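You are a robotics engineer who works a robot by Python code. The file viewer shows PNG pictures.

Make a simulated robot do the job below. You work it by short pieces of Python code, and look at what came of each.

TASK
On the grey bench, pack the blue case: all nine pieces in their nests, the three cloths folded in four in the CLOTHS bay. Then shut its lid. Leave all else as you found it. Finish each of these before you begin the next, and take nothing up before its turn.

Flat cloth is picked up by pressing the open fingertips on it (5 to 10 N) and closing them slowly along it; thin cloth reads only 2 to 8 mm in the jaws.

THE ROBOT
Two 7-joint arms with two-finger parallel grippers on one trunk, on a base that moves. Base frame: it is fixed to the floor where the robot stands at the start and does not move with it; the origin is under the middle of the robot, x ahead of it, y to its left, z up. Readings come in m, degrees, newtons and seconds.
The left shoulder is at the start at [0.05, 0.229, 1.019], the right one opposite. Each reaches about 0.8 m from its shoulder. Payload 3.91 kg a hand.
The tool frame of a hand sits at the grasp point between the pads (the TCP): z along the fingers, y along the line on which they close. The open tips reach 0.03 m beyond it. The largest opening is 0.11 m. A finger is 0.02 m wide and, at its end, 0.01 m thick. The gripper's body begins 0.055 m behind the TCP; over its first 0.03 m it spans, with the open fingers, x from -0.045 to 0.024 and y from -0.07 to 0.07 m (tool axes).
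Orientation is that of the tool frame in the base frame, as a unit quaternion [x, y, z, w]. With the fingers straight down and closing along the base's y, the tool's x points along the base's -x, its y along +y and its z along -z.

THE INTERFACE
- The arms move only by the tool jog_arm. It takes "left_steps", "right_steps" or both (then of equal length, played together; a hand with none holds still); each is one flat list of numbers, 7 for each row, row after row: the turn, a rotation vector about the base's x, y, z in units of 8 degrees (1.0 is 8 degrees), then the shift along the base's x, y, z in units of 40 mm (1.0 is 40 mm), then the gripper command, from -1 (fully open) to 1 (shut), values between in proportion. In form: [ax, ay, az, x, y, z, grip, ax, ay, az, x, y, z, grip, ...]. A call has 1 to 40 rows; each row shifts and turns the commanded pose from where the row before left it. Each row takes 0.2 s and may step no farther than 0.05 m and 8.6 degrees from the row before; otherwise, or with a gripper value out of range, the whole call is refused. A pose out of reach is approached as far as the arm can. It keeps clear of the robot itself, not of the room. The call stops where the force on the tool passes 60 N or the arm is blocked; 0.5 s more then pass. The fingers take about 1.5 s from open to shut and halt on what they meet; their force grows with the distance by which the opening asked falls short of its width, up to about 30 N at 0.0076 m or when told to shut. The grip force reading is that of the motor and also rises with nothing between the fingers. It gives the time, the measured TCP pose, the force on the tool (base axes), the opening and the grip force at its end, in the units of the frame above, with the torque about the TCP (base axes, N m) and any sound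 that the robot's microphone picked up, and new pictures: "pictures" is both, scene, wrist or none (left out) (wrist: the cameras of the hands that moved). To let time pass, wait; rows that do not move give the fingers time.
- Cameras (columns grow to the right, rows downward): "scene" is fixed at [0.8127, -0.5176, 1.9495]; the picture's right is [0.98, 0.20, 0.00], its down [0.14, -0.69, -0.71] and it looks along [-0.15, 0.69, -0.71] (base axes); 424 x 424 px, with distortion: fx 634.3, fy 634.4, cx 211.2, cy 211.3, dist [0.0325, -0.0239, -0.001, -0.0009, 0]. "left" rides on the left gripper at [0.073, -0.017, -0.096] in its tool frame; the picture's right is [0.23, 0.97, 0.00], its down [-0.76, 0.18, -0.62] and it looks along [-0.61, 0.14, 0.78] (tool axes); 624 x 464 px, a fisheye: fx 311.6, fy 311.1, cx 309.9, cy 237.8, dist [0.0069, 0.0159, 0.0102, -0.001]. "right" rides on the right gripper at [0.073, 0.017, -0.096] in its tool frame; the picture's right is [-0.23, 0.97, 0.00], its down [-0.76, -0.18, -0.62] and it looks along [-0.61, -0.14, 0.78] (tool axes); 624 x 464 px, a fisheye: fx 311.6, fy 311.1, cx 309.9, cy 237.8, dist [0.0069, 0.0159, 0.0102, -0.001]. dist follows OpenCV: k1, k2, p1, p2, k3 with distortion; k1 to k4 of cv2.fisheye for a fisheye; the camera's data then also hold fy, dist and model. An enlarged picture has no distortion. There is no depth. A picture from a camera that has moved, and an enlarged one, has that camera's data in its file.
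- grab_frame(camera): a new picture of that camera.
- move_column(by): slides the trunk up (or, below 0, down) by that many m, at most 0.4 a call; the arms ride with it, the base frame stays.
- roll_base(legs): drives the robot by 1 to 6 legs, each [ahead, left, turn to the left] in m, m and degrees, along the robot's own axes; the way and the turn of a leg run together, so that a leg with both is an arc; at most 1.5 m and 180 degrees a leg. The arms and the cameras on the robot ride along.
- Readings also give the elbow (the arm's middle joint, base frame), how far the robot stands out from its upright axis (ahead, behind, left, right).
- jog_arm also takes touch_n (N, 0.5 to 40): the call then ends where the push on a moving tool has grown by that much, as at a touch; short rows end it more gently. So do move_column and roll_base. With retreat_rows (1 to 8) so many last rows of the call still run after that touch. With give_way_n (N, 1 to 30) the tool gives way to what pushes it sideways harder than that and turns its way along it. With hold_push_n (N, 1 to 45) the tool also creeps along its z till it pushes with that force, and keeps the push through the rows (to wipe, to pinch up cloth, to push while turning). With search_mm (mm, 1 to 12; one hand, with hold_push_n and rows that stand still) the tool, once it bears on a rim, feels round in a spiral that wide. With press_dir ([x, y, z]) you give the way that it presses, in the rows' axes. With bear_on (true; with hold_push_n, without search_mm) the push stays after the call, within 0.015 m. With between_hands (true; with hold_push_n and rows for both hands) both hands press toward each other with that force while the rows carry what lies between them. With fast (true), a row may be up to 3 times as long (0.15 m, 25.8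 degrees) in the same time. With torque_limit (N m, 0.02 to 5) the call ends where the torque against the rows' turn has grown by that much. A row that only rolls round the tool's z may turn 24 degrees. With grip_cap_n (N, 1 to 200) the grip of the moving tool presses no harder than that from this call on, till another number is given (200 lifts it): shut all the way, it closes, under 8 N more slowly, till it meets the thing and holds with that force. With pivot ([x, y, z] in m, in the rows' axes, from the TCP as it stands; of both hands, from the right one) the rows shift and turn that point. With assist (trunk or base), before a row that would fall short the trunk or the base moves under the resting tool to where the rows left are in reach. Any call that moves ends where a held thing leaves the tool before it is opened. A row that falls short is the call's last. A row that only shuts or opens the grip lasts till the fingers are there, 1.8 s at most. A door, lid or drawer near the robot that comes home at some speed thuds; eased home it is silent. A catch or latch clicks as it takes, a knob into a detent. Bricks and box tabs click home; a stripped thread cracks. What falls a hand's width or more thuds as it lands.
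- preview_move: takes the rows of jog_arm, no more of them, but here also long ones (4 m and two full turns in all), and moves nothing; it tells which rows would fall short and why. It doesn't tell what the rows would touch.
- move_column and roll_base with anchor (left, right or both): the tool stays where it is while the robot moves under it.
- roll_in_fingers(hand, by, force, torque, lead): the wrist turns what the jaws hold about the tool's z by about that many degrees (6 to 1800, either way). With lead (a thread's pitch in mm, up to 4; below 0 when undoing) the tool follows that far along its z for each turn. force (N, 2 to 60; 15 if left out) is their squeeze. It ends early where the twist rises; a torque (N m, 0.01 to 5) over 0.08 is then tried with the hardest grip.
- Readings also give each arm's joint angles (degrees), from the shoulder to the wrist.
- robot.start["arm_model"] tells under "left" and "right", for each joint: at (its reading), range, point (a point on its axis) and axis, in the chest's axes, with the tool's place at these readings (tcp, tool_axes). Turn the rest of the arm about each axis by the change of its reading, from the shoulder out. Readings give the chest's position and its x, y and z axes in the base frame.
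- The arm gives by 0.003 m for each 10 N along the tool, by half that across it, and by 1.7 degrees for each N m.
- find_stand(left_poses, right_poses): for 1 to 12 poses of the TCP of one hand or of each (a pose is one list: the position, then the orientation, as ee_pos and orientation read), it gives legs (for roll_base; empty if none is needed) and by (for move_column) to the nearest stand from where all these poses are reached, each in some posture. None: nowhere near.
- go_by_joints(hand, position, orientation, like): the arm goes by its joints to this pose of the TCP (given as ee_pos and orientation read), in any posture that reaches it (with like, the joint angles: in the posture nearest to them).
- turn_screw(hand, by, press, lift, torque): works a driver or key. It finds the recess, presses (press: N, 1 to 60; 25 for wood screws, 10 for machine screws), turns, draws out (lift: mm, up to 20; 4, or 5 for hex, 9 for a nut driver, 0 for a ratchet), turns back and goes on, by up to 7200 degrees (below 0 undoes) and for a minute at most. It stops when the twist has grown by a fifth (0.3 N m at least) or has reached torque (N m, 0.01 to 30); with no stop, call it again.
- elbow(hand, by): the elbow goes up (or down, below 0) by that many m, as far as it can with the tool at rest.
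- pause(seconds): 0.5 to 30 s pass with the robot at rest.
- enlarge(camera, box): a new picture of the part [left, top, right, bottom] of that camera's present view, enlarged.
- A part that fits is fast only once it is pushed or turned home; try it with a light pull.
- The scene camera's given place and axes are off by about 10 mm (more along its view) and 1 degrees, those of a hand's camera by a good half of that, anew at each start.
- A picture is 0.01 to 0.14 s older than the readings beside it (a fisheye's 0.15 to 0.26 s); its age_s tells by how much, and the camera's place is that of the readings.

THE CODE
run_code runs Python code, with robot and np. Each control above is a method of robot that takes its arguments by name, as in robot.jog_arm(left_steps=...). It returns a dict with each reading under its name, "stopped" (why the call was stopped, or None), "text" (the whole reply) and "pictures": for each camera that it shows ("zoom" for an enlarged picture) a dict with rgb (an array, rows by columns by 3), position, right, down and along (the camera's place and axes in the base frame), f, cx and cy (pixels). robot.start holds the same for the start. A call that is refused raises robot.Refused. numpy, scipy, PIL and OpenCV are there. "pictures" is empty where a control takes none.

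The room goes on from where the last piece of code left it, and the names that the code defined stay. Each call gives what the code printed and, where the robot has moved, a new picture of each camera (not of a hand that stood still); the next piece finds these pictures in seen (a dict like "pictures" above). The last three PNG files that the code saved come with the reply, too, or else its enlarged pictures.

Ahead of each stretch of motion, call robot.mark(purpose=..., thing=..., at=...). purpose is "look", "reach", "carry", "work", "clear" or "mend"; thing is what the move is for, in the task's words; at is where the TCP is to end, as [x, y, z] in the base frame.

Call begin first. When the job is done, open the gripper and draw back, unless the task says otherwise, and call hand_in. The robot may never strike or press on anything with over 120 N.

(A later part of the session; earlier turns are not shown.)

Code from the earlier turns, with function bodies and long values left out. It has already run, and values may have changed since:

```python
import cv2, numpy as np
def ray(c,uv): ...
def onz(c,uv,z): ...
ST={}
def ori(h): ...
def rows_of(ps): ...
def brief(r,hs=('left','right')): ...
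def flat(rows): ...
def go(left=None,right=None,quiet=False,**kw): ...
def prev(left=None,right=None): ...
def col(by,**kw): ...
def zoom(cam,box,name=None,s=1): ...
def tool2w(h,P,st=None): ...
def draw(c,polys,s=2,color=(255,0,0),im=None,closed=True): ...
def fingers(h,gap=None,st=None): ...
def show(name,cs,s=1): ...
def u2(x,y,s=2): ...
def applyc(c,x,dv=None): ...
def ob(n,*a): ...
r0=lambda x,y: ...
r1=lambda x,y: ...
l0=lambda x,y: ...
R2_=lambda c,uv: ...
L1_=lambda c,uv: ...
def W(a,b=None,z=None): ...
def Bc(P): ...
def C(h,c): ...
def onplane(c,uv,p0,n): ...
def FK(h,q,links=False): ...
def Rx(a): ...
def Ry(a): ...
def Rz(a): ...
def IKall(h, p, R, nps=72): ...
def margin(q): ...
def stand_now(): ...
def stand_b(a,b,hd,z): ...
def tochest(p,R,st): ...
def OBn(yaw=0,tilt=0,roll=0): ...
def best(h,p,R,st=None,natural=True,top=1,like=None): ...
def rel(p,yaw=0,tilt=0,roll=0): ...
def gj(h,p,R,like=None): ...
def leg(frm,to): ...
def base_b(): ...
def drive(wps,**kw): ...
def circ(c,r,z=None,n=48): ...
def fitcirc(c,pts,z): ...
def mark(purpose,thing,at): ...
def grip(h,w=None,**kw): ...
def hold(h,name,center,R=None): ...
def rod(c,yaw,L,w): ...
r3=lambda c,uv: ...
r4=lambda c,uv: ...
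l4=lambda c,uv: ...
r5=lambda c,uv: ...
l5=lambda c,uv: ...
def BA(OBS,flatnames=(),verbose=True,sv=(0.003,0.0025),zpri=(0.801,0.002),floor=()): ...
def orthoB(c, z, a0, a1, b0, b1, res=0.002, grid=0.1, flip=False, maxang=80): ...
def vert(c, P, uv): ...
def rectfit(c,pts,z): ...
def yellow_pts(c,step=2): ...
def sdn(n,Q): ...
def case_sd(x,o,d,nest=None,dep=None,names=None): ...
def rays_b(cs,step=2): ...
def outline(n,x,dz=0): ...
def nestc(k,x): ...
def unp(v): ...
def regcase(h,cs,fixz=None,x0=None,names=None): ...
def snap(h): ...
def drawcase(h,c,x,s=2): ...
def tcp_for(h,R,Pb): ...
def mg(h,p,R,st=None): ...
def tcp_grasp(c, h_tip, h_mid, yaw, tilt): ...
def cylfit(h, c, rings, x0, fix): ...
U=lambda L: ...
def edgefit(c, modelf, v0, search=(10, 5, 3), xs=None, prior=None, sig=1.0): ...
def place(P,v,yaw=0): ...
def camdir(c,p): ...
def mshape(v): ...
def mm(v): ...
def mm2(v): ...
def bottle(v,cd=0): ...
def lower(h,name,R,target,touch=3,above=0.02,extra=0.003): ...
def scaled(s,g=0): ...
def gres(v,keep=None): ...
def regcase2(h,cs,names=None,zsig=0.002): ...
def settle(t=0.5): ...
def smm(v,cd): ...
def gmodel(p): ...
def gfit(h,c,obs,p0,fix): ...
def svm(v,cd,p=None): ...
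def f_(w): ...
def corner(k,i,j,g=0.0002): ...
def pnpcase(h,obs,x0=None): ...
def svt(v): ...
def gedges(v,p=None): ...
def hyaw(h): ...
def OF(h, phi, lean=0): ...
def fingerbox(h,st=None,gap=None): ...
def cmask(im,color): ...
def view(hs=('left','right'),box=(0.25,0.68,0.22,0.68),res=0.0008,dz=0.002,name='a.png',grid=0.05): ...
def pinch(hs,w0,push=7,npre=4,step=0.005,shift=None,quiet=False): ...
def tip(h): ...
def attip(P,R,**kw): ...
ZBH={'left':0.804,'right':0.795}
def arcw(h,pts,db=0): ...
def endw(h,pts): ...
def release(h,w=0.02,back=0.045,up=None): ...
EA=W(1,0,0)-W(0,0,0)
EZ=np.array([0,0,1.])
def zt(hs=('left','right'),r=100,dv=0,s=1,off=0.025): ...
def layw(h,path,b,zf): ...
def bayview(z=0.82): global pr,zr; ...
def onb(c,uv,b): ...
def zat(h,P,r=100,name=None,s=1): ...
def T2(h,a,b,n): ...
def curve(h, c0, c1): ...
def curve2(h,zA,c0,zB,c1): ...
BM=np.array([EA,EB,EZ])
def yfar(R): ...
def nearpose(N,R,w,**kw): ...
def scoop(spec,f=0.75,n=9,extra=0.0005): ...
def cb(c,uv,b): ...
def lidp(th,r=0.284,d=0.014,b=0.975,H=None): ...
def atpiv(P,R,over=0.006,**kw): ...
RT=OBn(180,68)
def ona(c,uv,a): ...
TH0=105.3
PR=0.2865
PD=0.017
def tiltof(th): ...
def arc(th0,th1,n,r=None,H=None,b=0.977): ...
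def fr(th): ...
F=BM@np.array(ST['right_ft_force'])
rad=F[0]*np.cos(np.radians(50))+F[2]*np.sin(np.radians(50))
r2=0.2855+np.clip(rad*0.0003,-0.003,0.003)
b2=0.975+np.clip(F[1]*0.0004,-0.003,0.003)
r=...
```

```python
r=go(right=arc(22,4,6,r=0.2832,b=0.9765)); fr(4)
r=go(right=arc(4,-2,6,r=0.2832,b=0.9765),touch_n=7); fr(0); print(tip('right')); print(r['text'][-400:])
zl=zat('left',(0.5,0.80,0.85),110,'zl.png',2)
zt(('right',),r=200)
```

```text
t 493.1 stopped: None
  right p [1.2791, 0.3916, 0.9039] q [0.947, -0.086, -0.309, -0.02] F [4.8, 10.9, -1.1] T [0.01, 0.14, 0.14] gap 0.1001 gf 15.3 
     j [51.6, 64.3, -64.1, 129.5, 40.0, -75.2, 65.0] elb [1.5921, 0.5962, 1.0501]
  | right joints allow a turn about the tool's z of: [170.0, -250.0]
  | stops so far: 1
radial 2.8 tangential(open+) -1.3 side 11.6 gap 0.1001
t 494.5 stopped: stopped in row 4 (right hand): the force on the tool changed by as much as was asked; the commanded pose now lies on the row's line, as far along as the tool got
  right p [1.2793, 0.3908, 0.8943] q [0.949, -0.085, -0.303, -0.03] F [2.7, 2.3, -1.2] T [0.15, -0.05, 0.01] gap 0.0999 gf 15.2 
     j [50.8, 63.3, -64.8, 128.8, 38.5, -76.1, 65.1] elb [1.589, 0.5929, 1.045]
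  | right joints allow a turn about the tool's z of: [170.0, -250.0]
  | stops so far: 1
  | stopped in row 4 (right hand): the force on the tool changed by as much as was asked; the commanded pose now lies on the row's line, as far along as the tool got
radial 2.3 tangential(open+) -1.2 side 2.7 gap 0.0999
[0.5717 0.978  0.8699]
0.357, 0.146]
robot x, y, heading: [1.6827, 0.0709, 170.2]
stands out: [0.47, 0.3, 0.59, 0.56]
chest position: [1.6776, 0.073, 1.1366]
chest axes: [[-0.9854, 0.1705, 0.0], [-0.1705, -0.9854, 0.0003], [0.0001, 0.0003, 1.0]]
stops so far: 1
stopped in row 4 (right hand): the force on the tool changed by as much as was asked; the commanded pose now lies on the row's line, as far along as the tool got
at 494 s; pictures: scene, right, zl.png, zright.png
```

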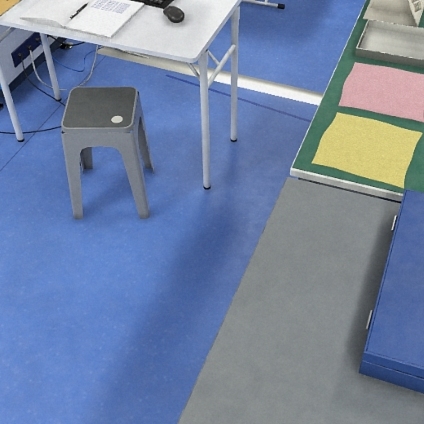

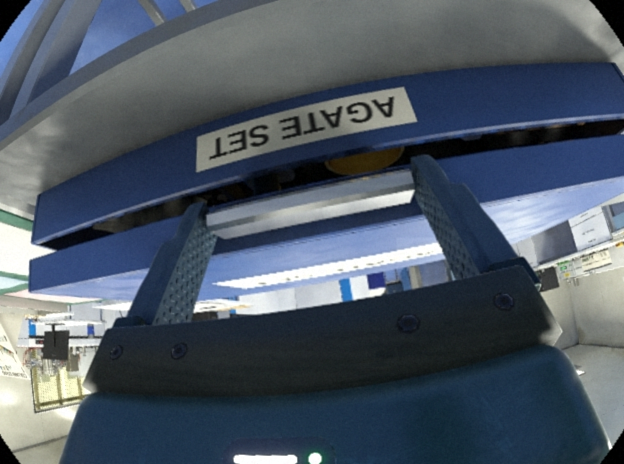

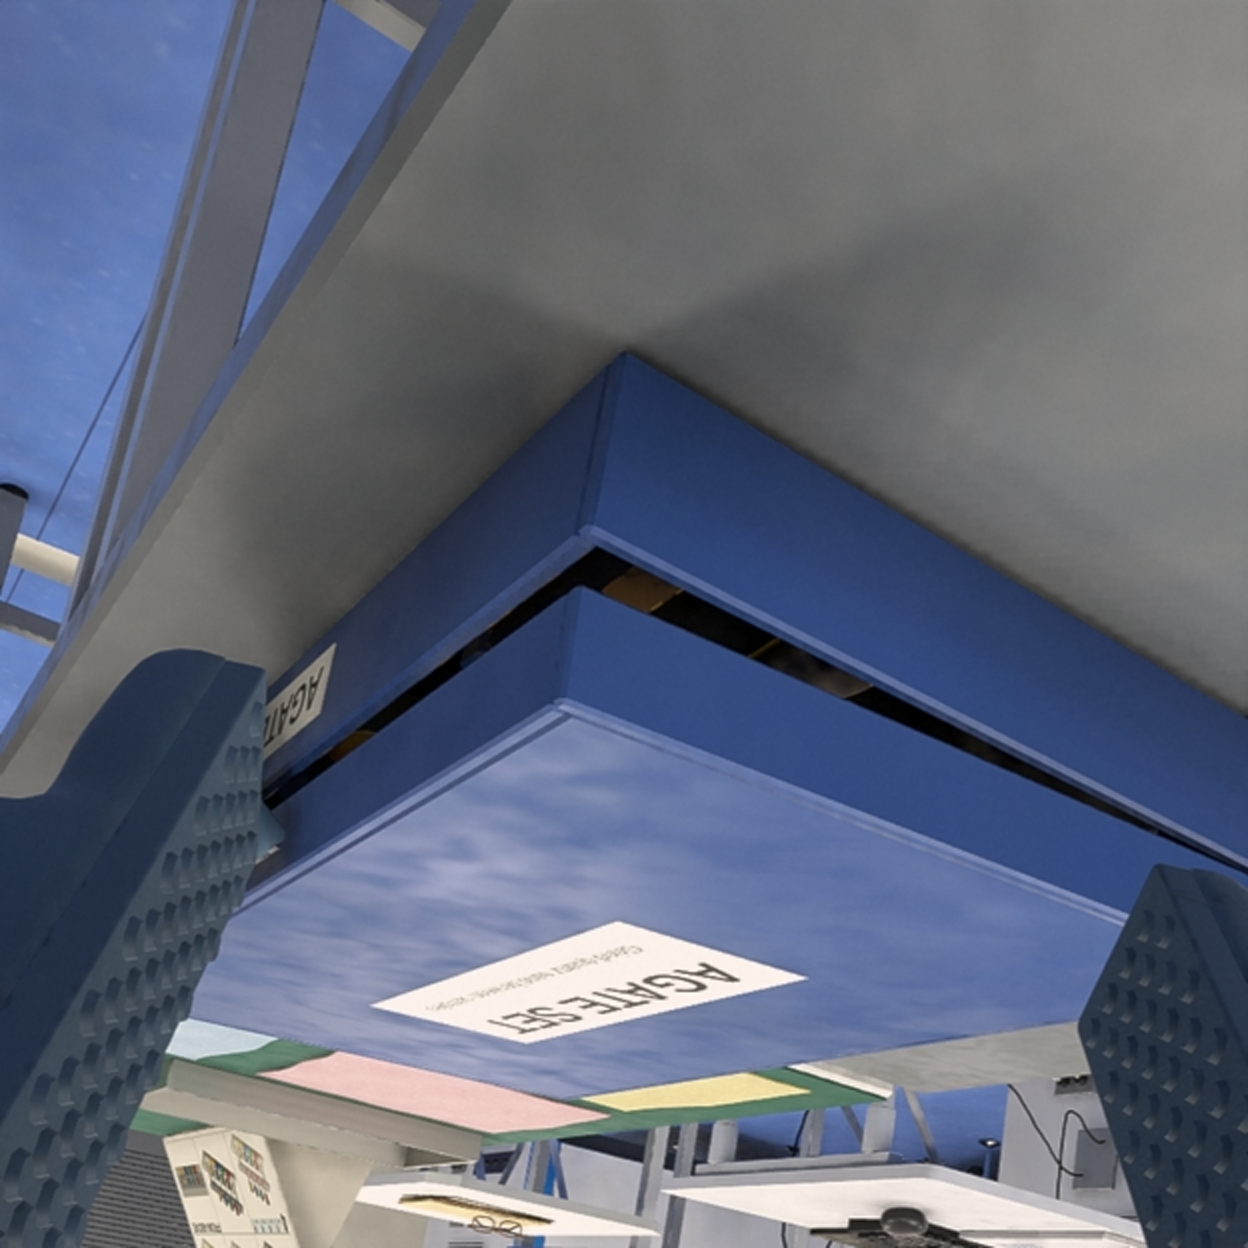

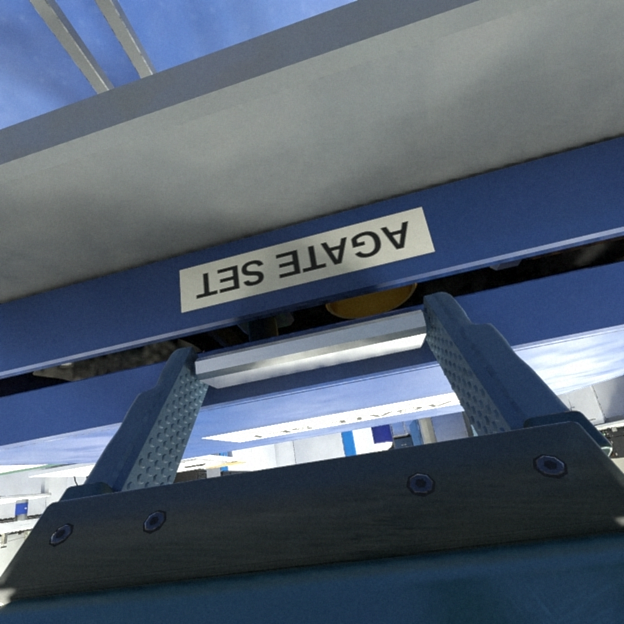

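```python
r=go(right=[dict(d=-EZ*0.018,n=6)],touch_n=8); fr(0); print(tip('right')); print([ (k,v) for k,v in r.items() if 'sound' in k or 'heard' in k]); print(r['text'][:900])
zl=zat('left',(0.5,0.80,0.85),110,'zl.png',2)
zt(('right',),r=200)
```

```text
t 495.8 stopped: stopped in row 4 (right hand): the force on the tool changed by as much as was asked; the commanded pose now lies on the row's line, as far along as the tool got
  right p [1.2796, 0.3908, 0.8933] q [0.947, -0.084, -0.307, -0.031] F [4.0, 1.0, 1.5] T [0.07, -0.03, 0.02] gap 0.0999 gf 15.0 
     j [50.3, 63.4, -64.8, 128.9, 37.5, -75.8, 65.3] elb [1.59, 0.5929, 1.0439]
  | right joints allow a turn about the tool's z of: [170.0, -250.0]
  | stops so far: 1
  | stopped in row 4 (right hand): the force on the tool changed by as much as was asked; the commanded pose now lies on the row's line, as far along as the tool got
radial 3.8 tangential(open+) 1.5 side 1.7 gap 0.0999
[0.5718 0.9781 0.869 ]
[]
time: 495.8
left_ee_pos: [1.2448, -0.0454, 1.0137]
left_orientation: [0.746, -0.571, -0.274, -0.208]
left_ft_force: [0.5, 0.4, 0.4]
left_ft_torque: [-0.07, -0.05, 0.1]
left_finger_gap: 0.0794
left_grasp_force: 0.1
left_joint angles: [102.6, 74.4, -99.4, 125.8, 105.5, -51.4, -17.8]
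left_elbow: [1.4399, -0.4159, 1.156]
right_ee_pos: [1.2796, 0.3908, 0.8933]
right_orientation: [0.947, -0.084, -0.307, -0.031]
right_ft_force: [4.0, 1.0, 1.5]
right_ft_torque: [0.07, -0.03, 0.02]
right_finger_gap: 0.0999
right_grasp_force: 15.0
right_joint angles: [50.3, 63.4, -64.8, 128.9, 37.5, -75.8, 65.3]
right_elbow: [1.59, 0.5929, 1.0439]
right joints allow a turn about the tool's z of: [170.0, -250.0]
trunk travel left (down, up): [-0.357, 0.146]
robot x, y, heading: [1.6827, 0.0709, 170.2]
stands out: [0.47, 0.3, 0.59, 0.56]
chest position: [1.678, 0.0729, 1.1366]
chest axes: [[-0.9853, 0.1708, 0.0004],
at 496 s; pictures: scene, zl.png, zright.png
```

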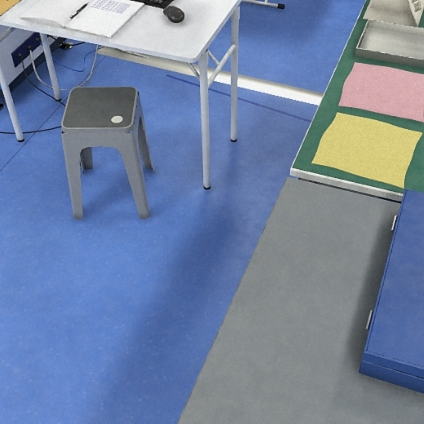

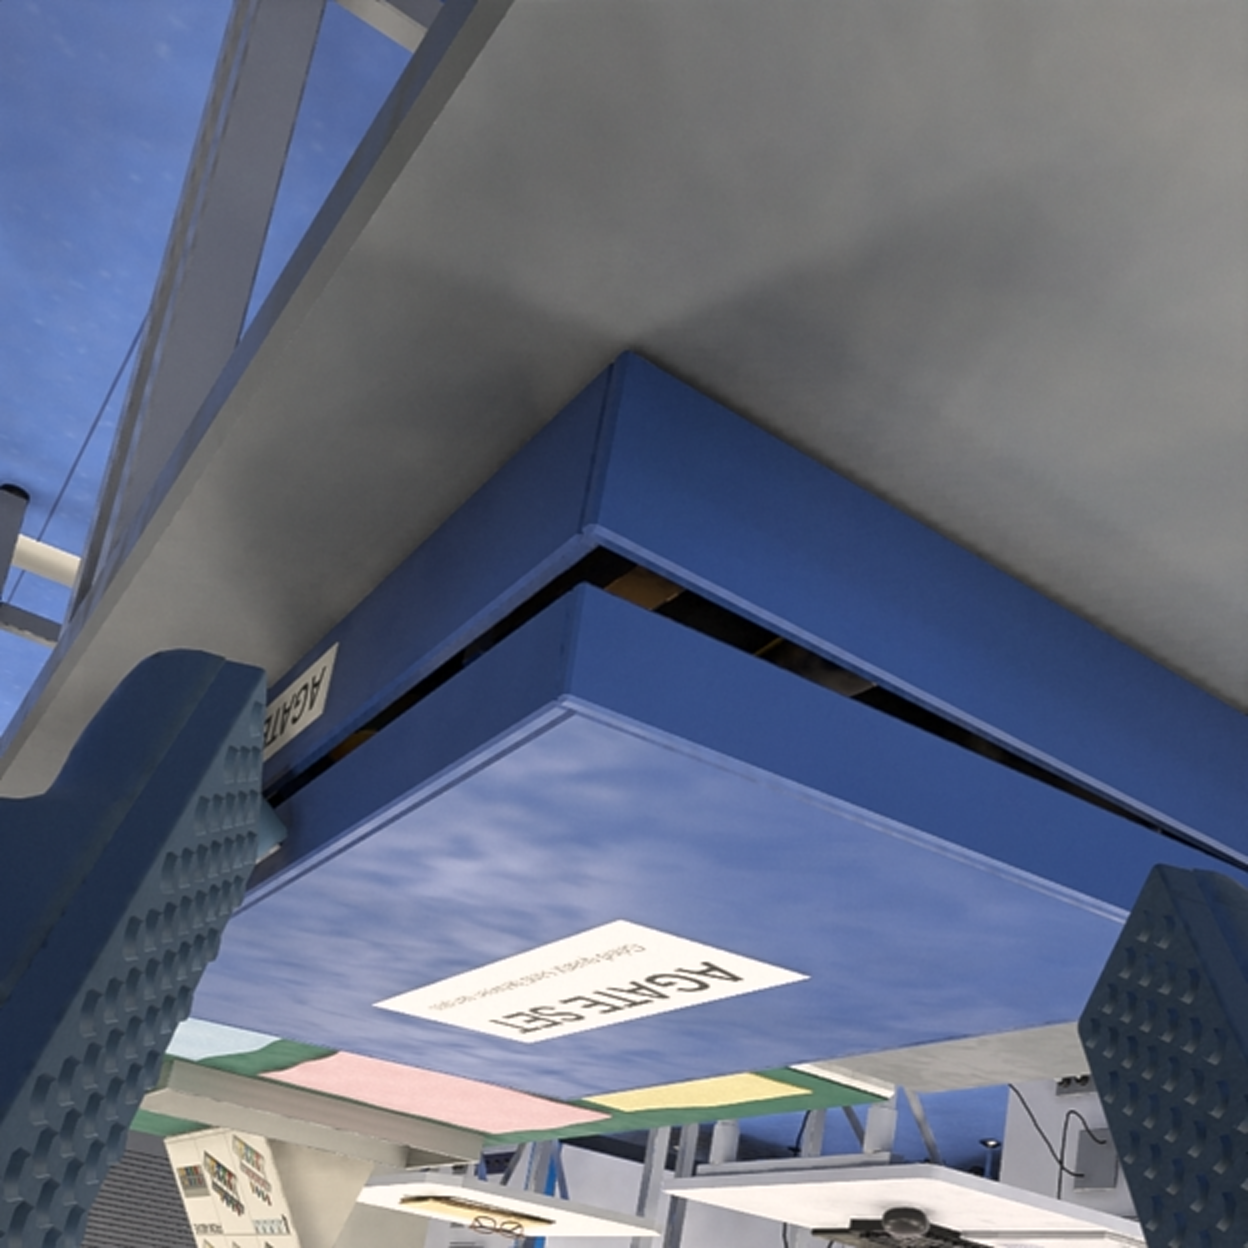

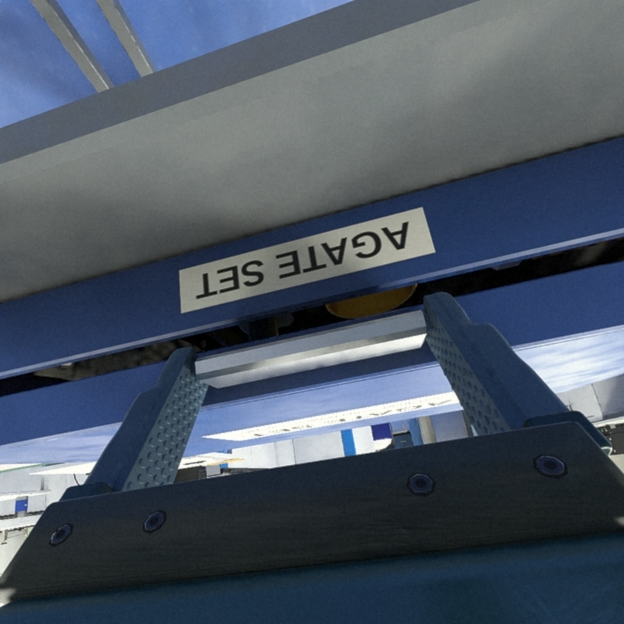

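```python
c=C('left',zl)
def onvert(c,uv,a,b):
    d=BM@ray(c,uv)[0]; o=Bc(np.array(c['position'])); t=((a-o[0])*d[0]+(b-o[1])*d[1])/(d[0]**2+d[1]**2); return (o+t*d).round(4)
P0=Bc(onz(c,u2(629,351),ZBH['left']+0.001)); print('case foot',P0)
for n,uv in [('case rim',(588,527)),('lid rim',(581,585)),('lid top',(566,702))]:
    print(n,onvert(c,u2(*uv),P0[0],P0[1]))
zg=zoom('right',[180,140,420,230],'zr.png',2)
```

```text
case foot [0.5578 0.7302 0.805 ]
case rim [0.5597 0.7311 0.8518]
lid rim [0.5589 0.7307 0.8662]
lid top [0.5577 0.7302 0.8947]
at 496 s; pictures: zr.png
```

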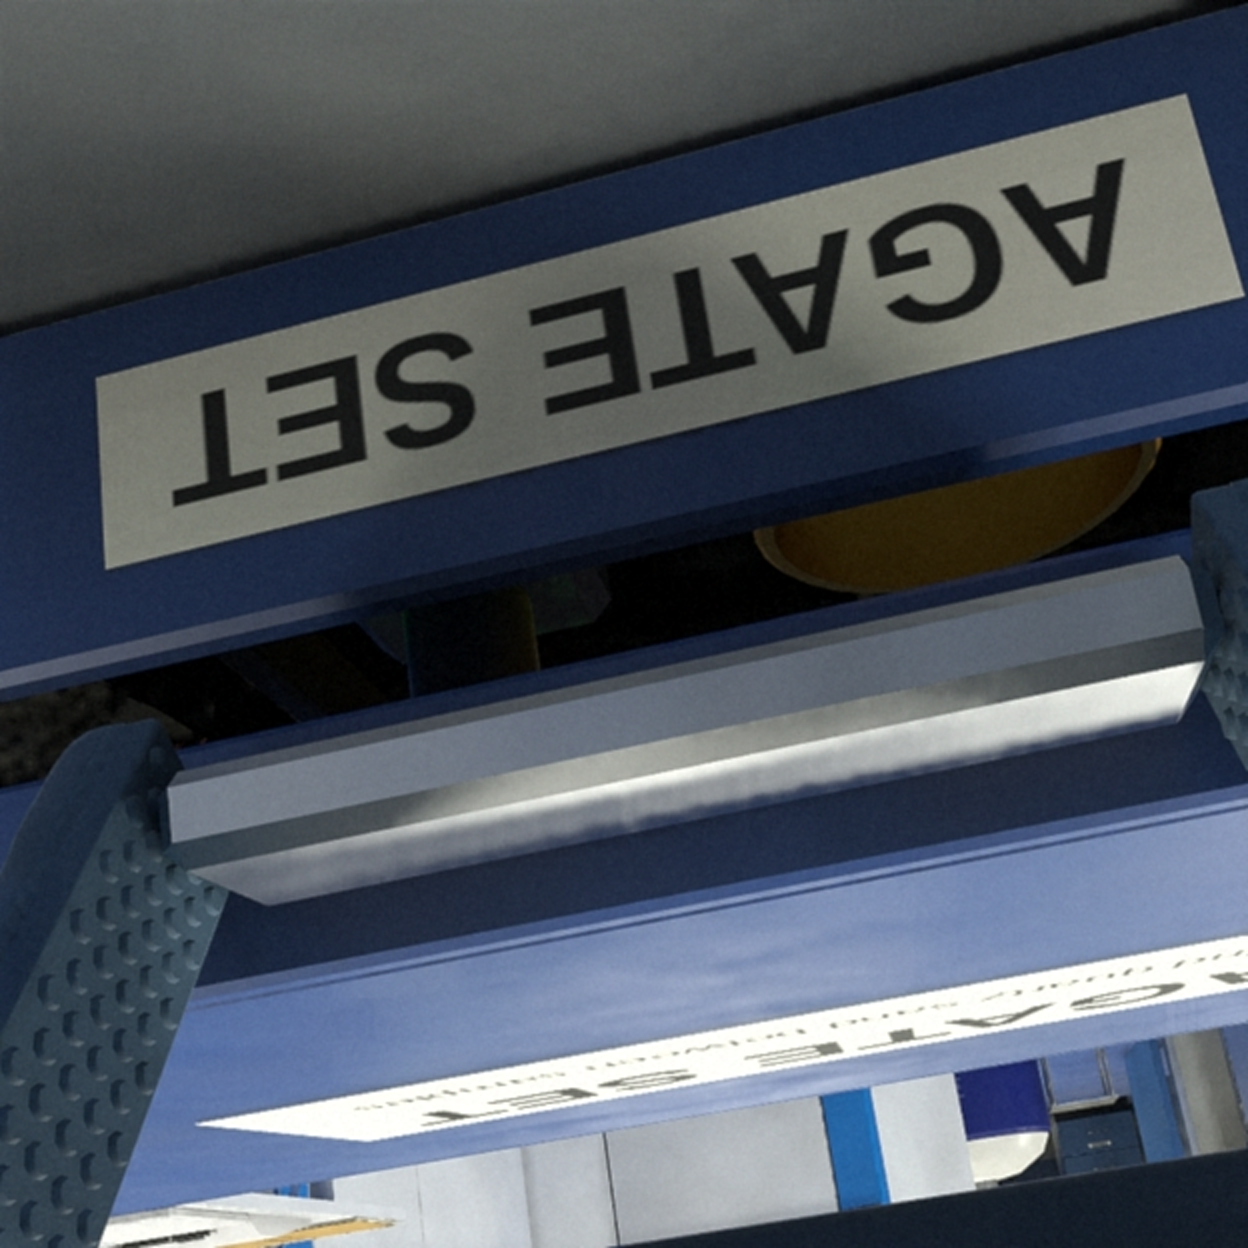

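```python
mark('work','lid',W(0.589,0.978,0.879))
r=go(right=[dict(n=1),dict(d=-EZ*0.021+EA*0.001,n=7)],touch_n=25,grip_cap_n=30); fr(0); print(tip('right')); print([l for l in r['text'].split('\n') if 'sound' in l or 'heard' in l or 'click' in l])
zl=zat('left',(0.5,0.80,0.85),110,'zl.png',2)
zg=zoom('right',[180,120,420,260],'zr.png',1)
```

```text
t 497.6 stopped: None
  right p [1.2804, 0.3908, 0.8803] q [0.946, -0.082, -0.312, -0.029] F [6.0, 3.7, 16.4] T [0.03, 0.03, 0.15] gap 0.0998 gf 29.1 
     j [48.2, 63.3, -65.5, 128.1, 34.9, -73.4, 65.8] elb [1.594, 0.5928, 1.039]
  | right joints allow a turn about the tool's z of: [170.0, -270.0]
  | heard: click
  | stops so far: 1
radial 5.3 tangential(open+) 16.4 side 4.7 gap 0.0998
[0.5723 0.9781 0.8562]
['heard: click']
at 498 s; pictures: scene, right, zl.png, zr.png
```

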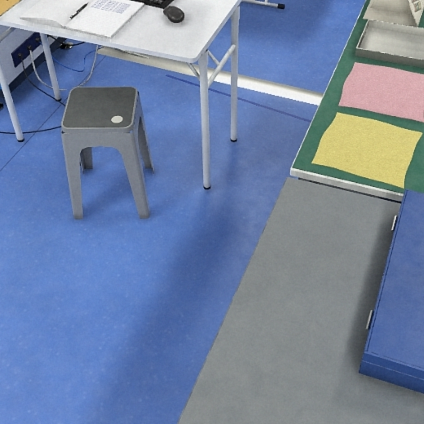

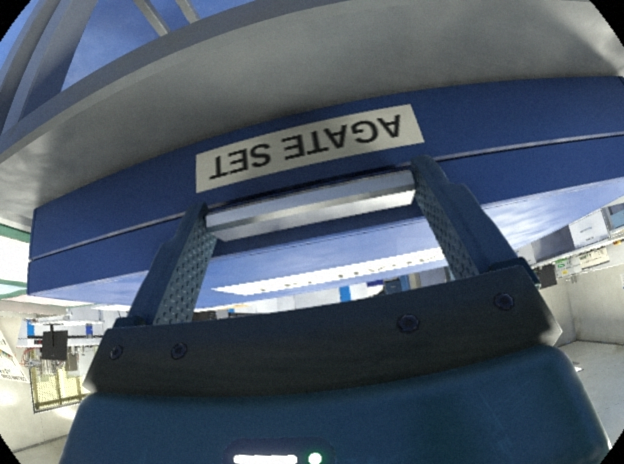

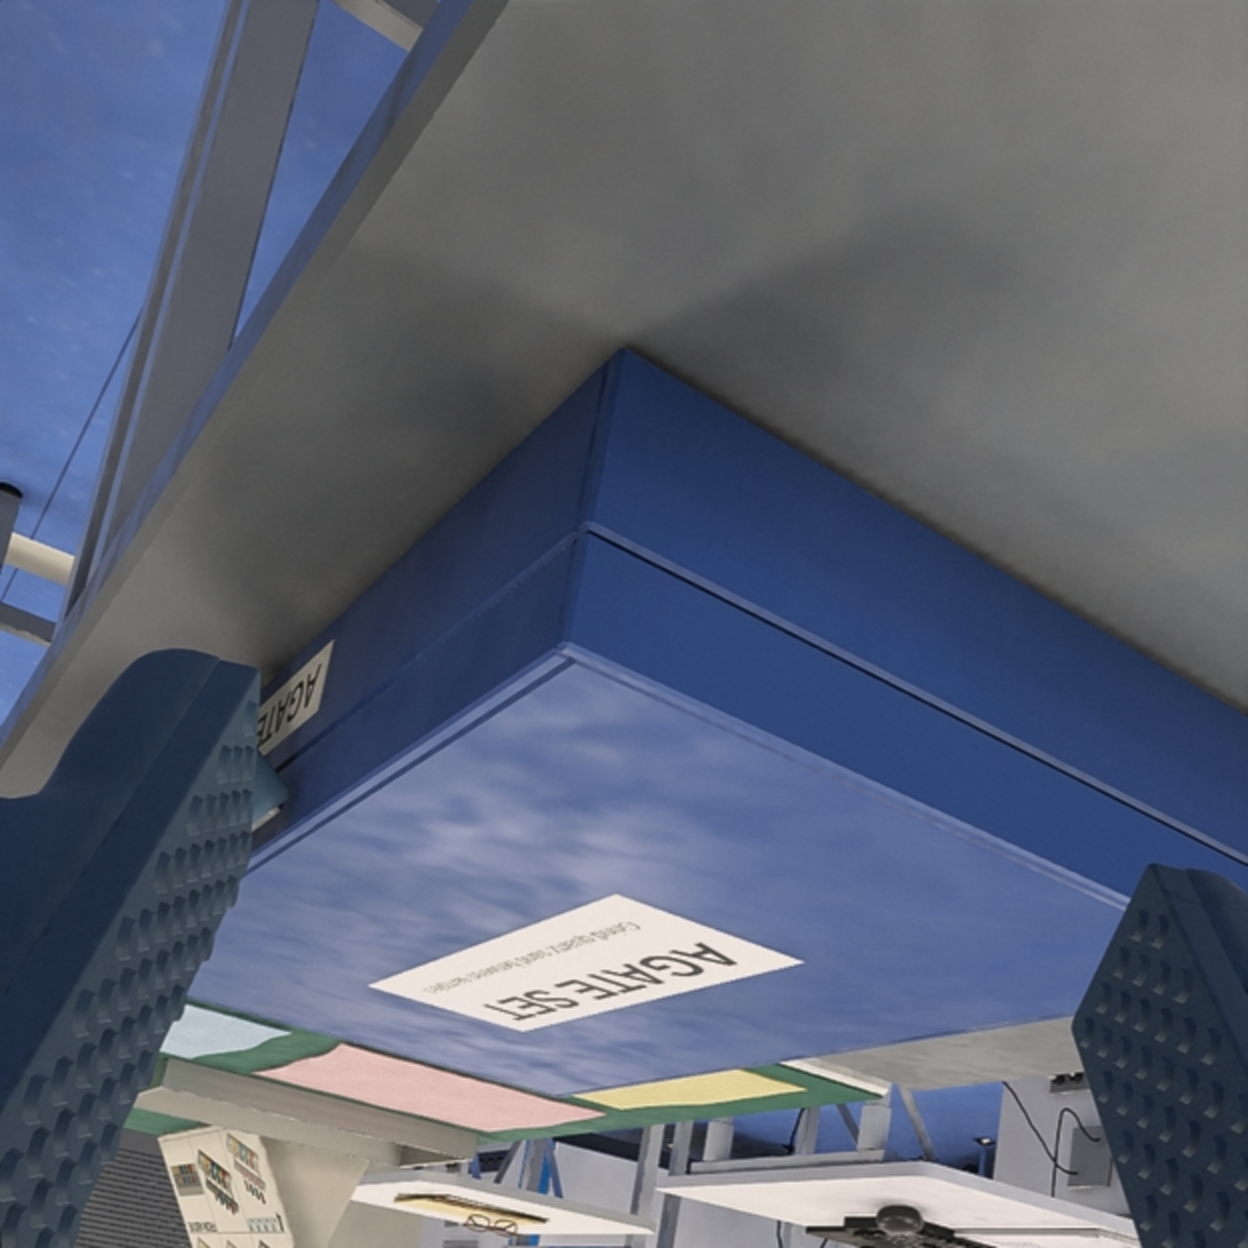

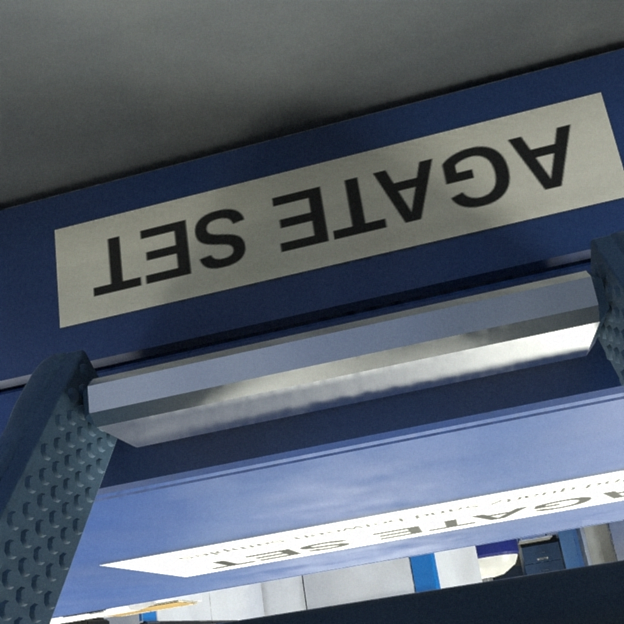

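```python
mark('clear','lid',W(0.66,0.978,1.01))
zr_=ori('right').apply([0,0,1])
r=go(right=[dict(d=EZ*0.004,n=1),dict(w=0.11,n=2),dict(n=1),dict(d=-zr_*0.03+EA*0.008,n=2),dict(d=-zr_*0.07+EZ*0.04,n=4),dict(n=2)],left=[dict(n=4),dict(w=0.11,n=3)],grip_cap_n=200)
print(tip('right'),[l for l in r['text'].split('\n') if 'heard' in l])
zl=zat('left',(0.5,0.85,0.85),130,'zl.png',2)
c=C('left',zl)
zs_=zoom('scene',[324,170,424,410],'zr.png',1)
```

```text
t 500.2 stopped: None
  left p [1.2443, -0.0451, 1.0138] q [0.746, -0.571, -0.274, -0.208] F [0.3, 0.2, 0.6] T [-0.05, -0.07, 0.07] gap 0.1094 gf 0.1 
     j [102.6, 74.5, -99.3, 125.9, 105.6, -51.4, -17.8] elb [1.4399, -0.4159, 1.156]
  right p [1.3374, 0.38, 0.9785] q [0.948, -0.087, -0.305, -0.027] F [0.9, -0.4, 0.2] T [0.03, 0.06, -0.01] gap 0.1096 gf 0.1 
     j [56.9, 70.0, -55.4, 143.9, 52.7, -87.6, 68.4] elb [1.6101, 0.6071, 1.0801]
  | right hand out of reach, approached as far as the arm can: row 10 (row 10: joint 4 at its end (1 is at the shoulder); short by 0.018 m and 0.0 degrees)
  | left joints allow a turn about the tool's z of: [150.0, -190.0]
  | right joints allow a turn about the tool's z of: [130.0, -240.0]
  | stops so far: 1
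[0.6307 0.9771 0.9541] []
at 500 s; pictures: scene, right, left, zl.png, zr.png
```

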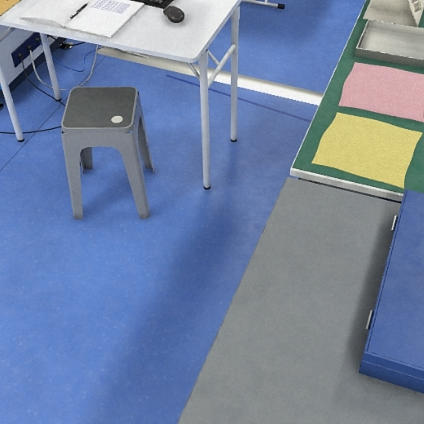

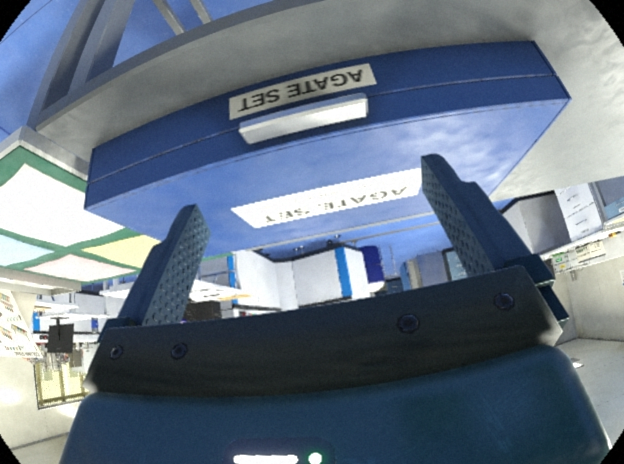

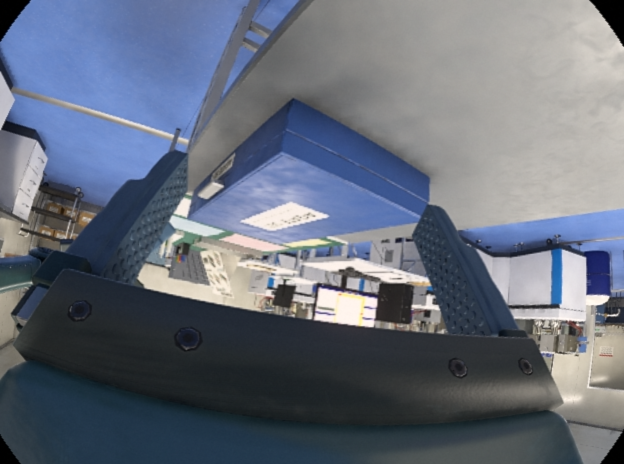

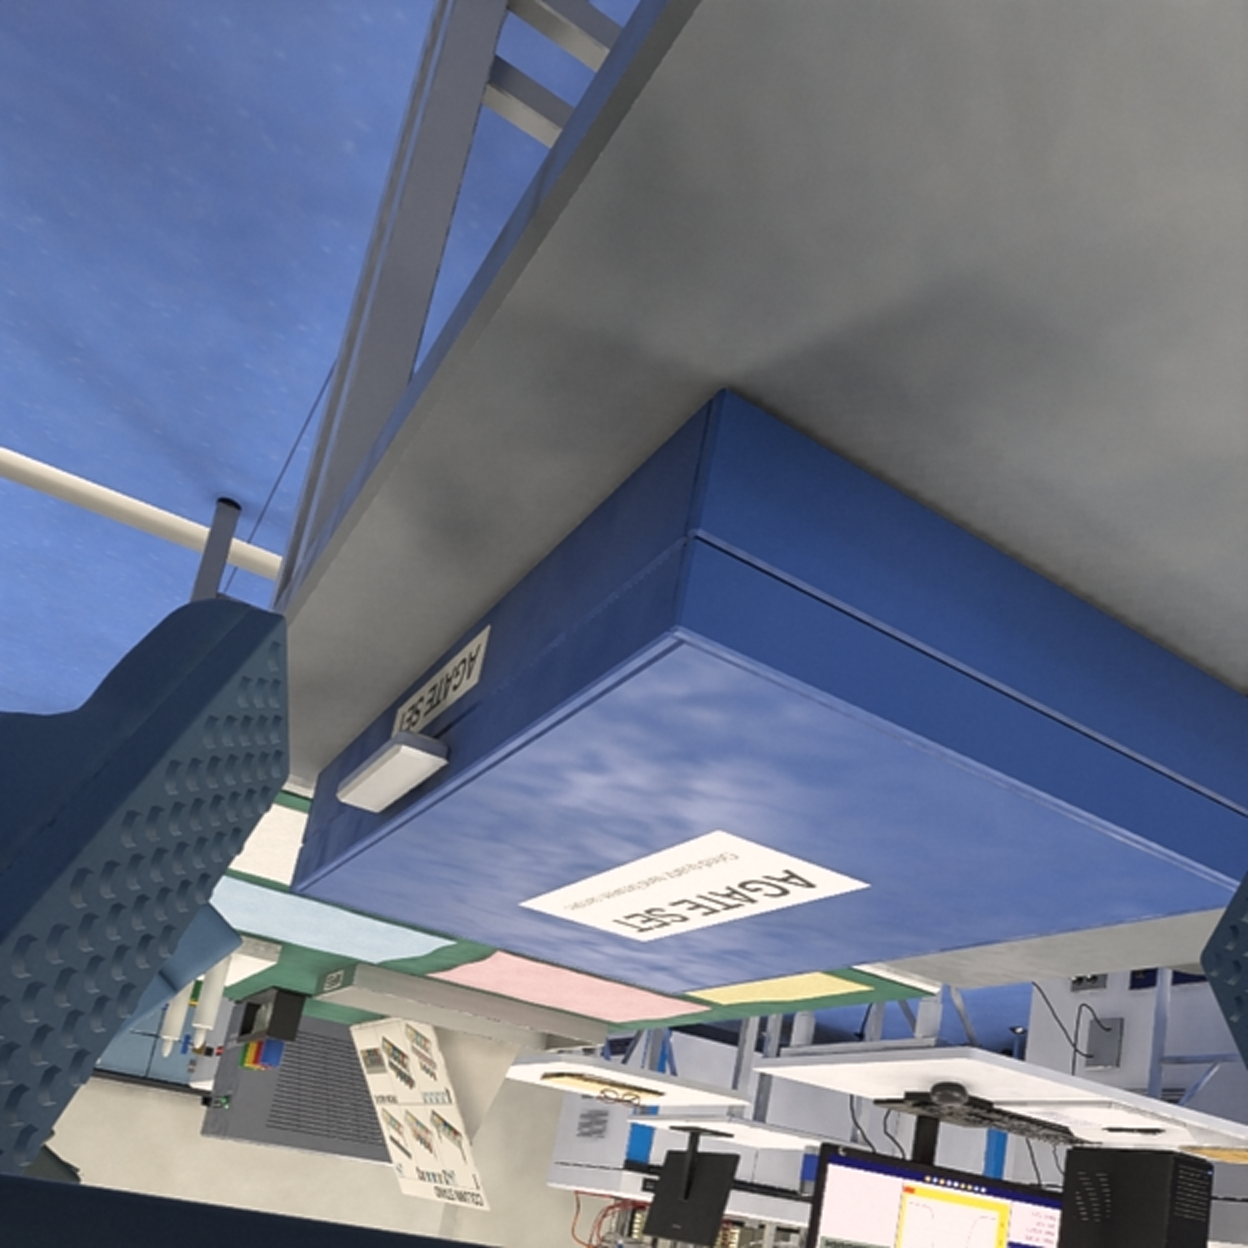

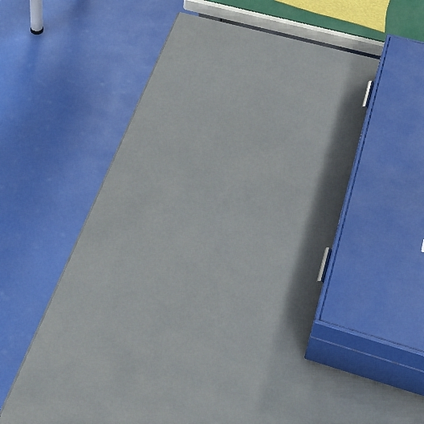

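Request:
hand_in()

```text
Handed in.
```

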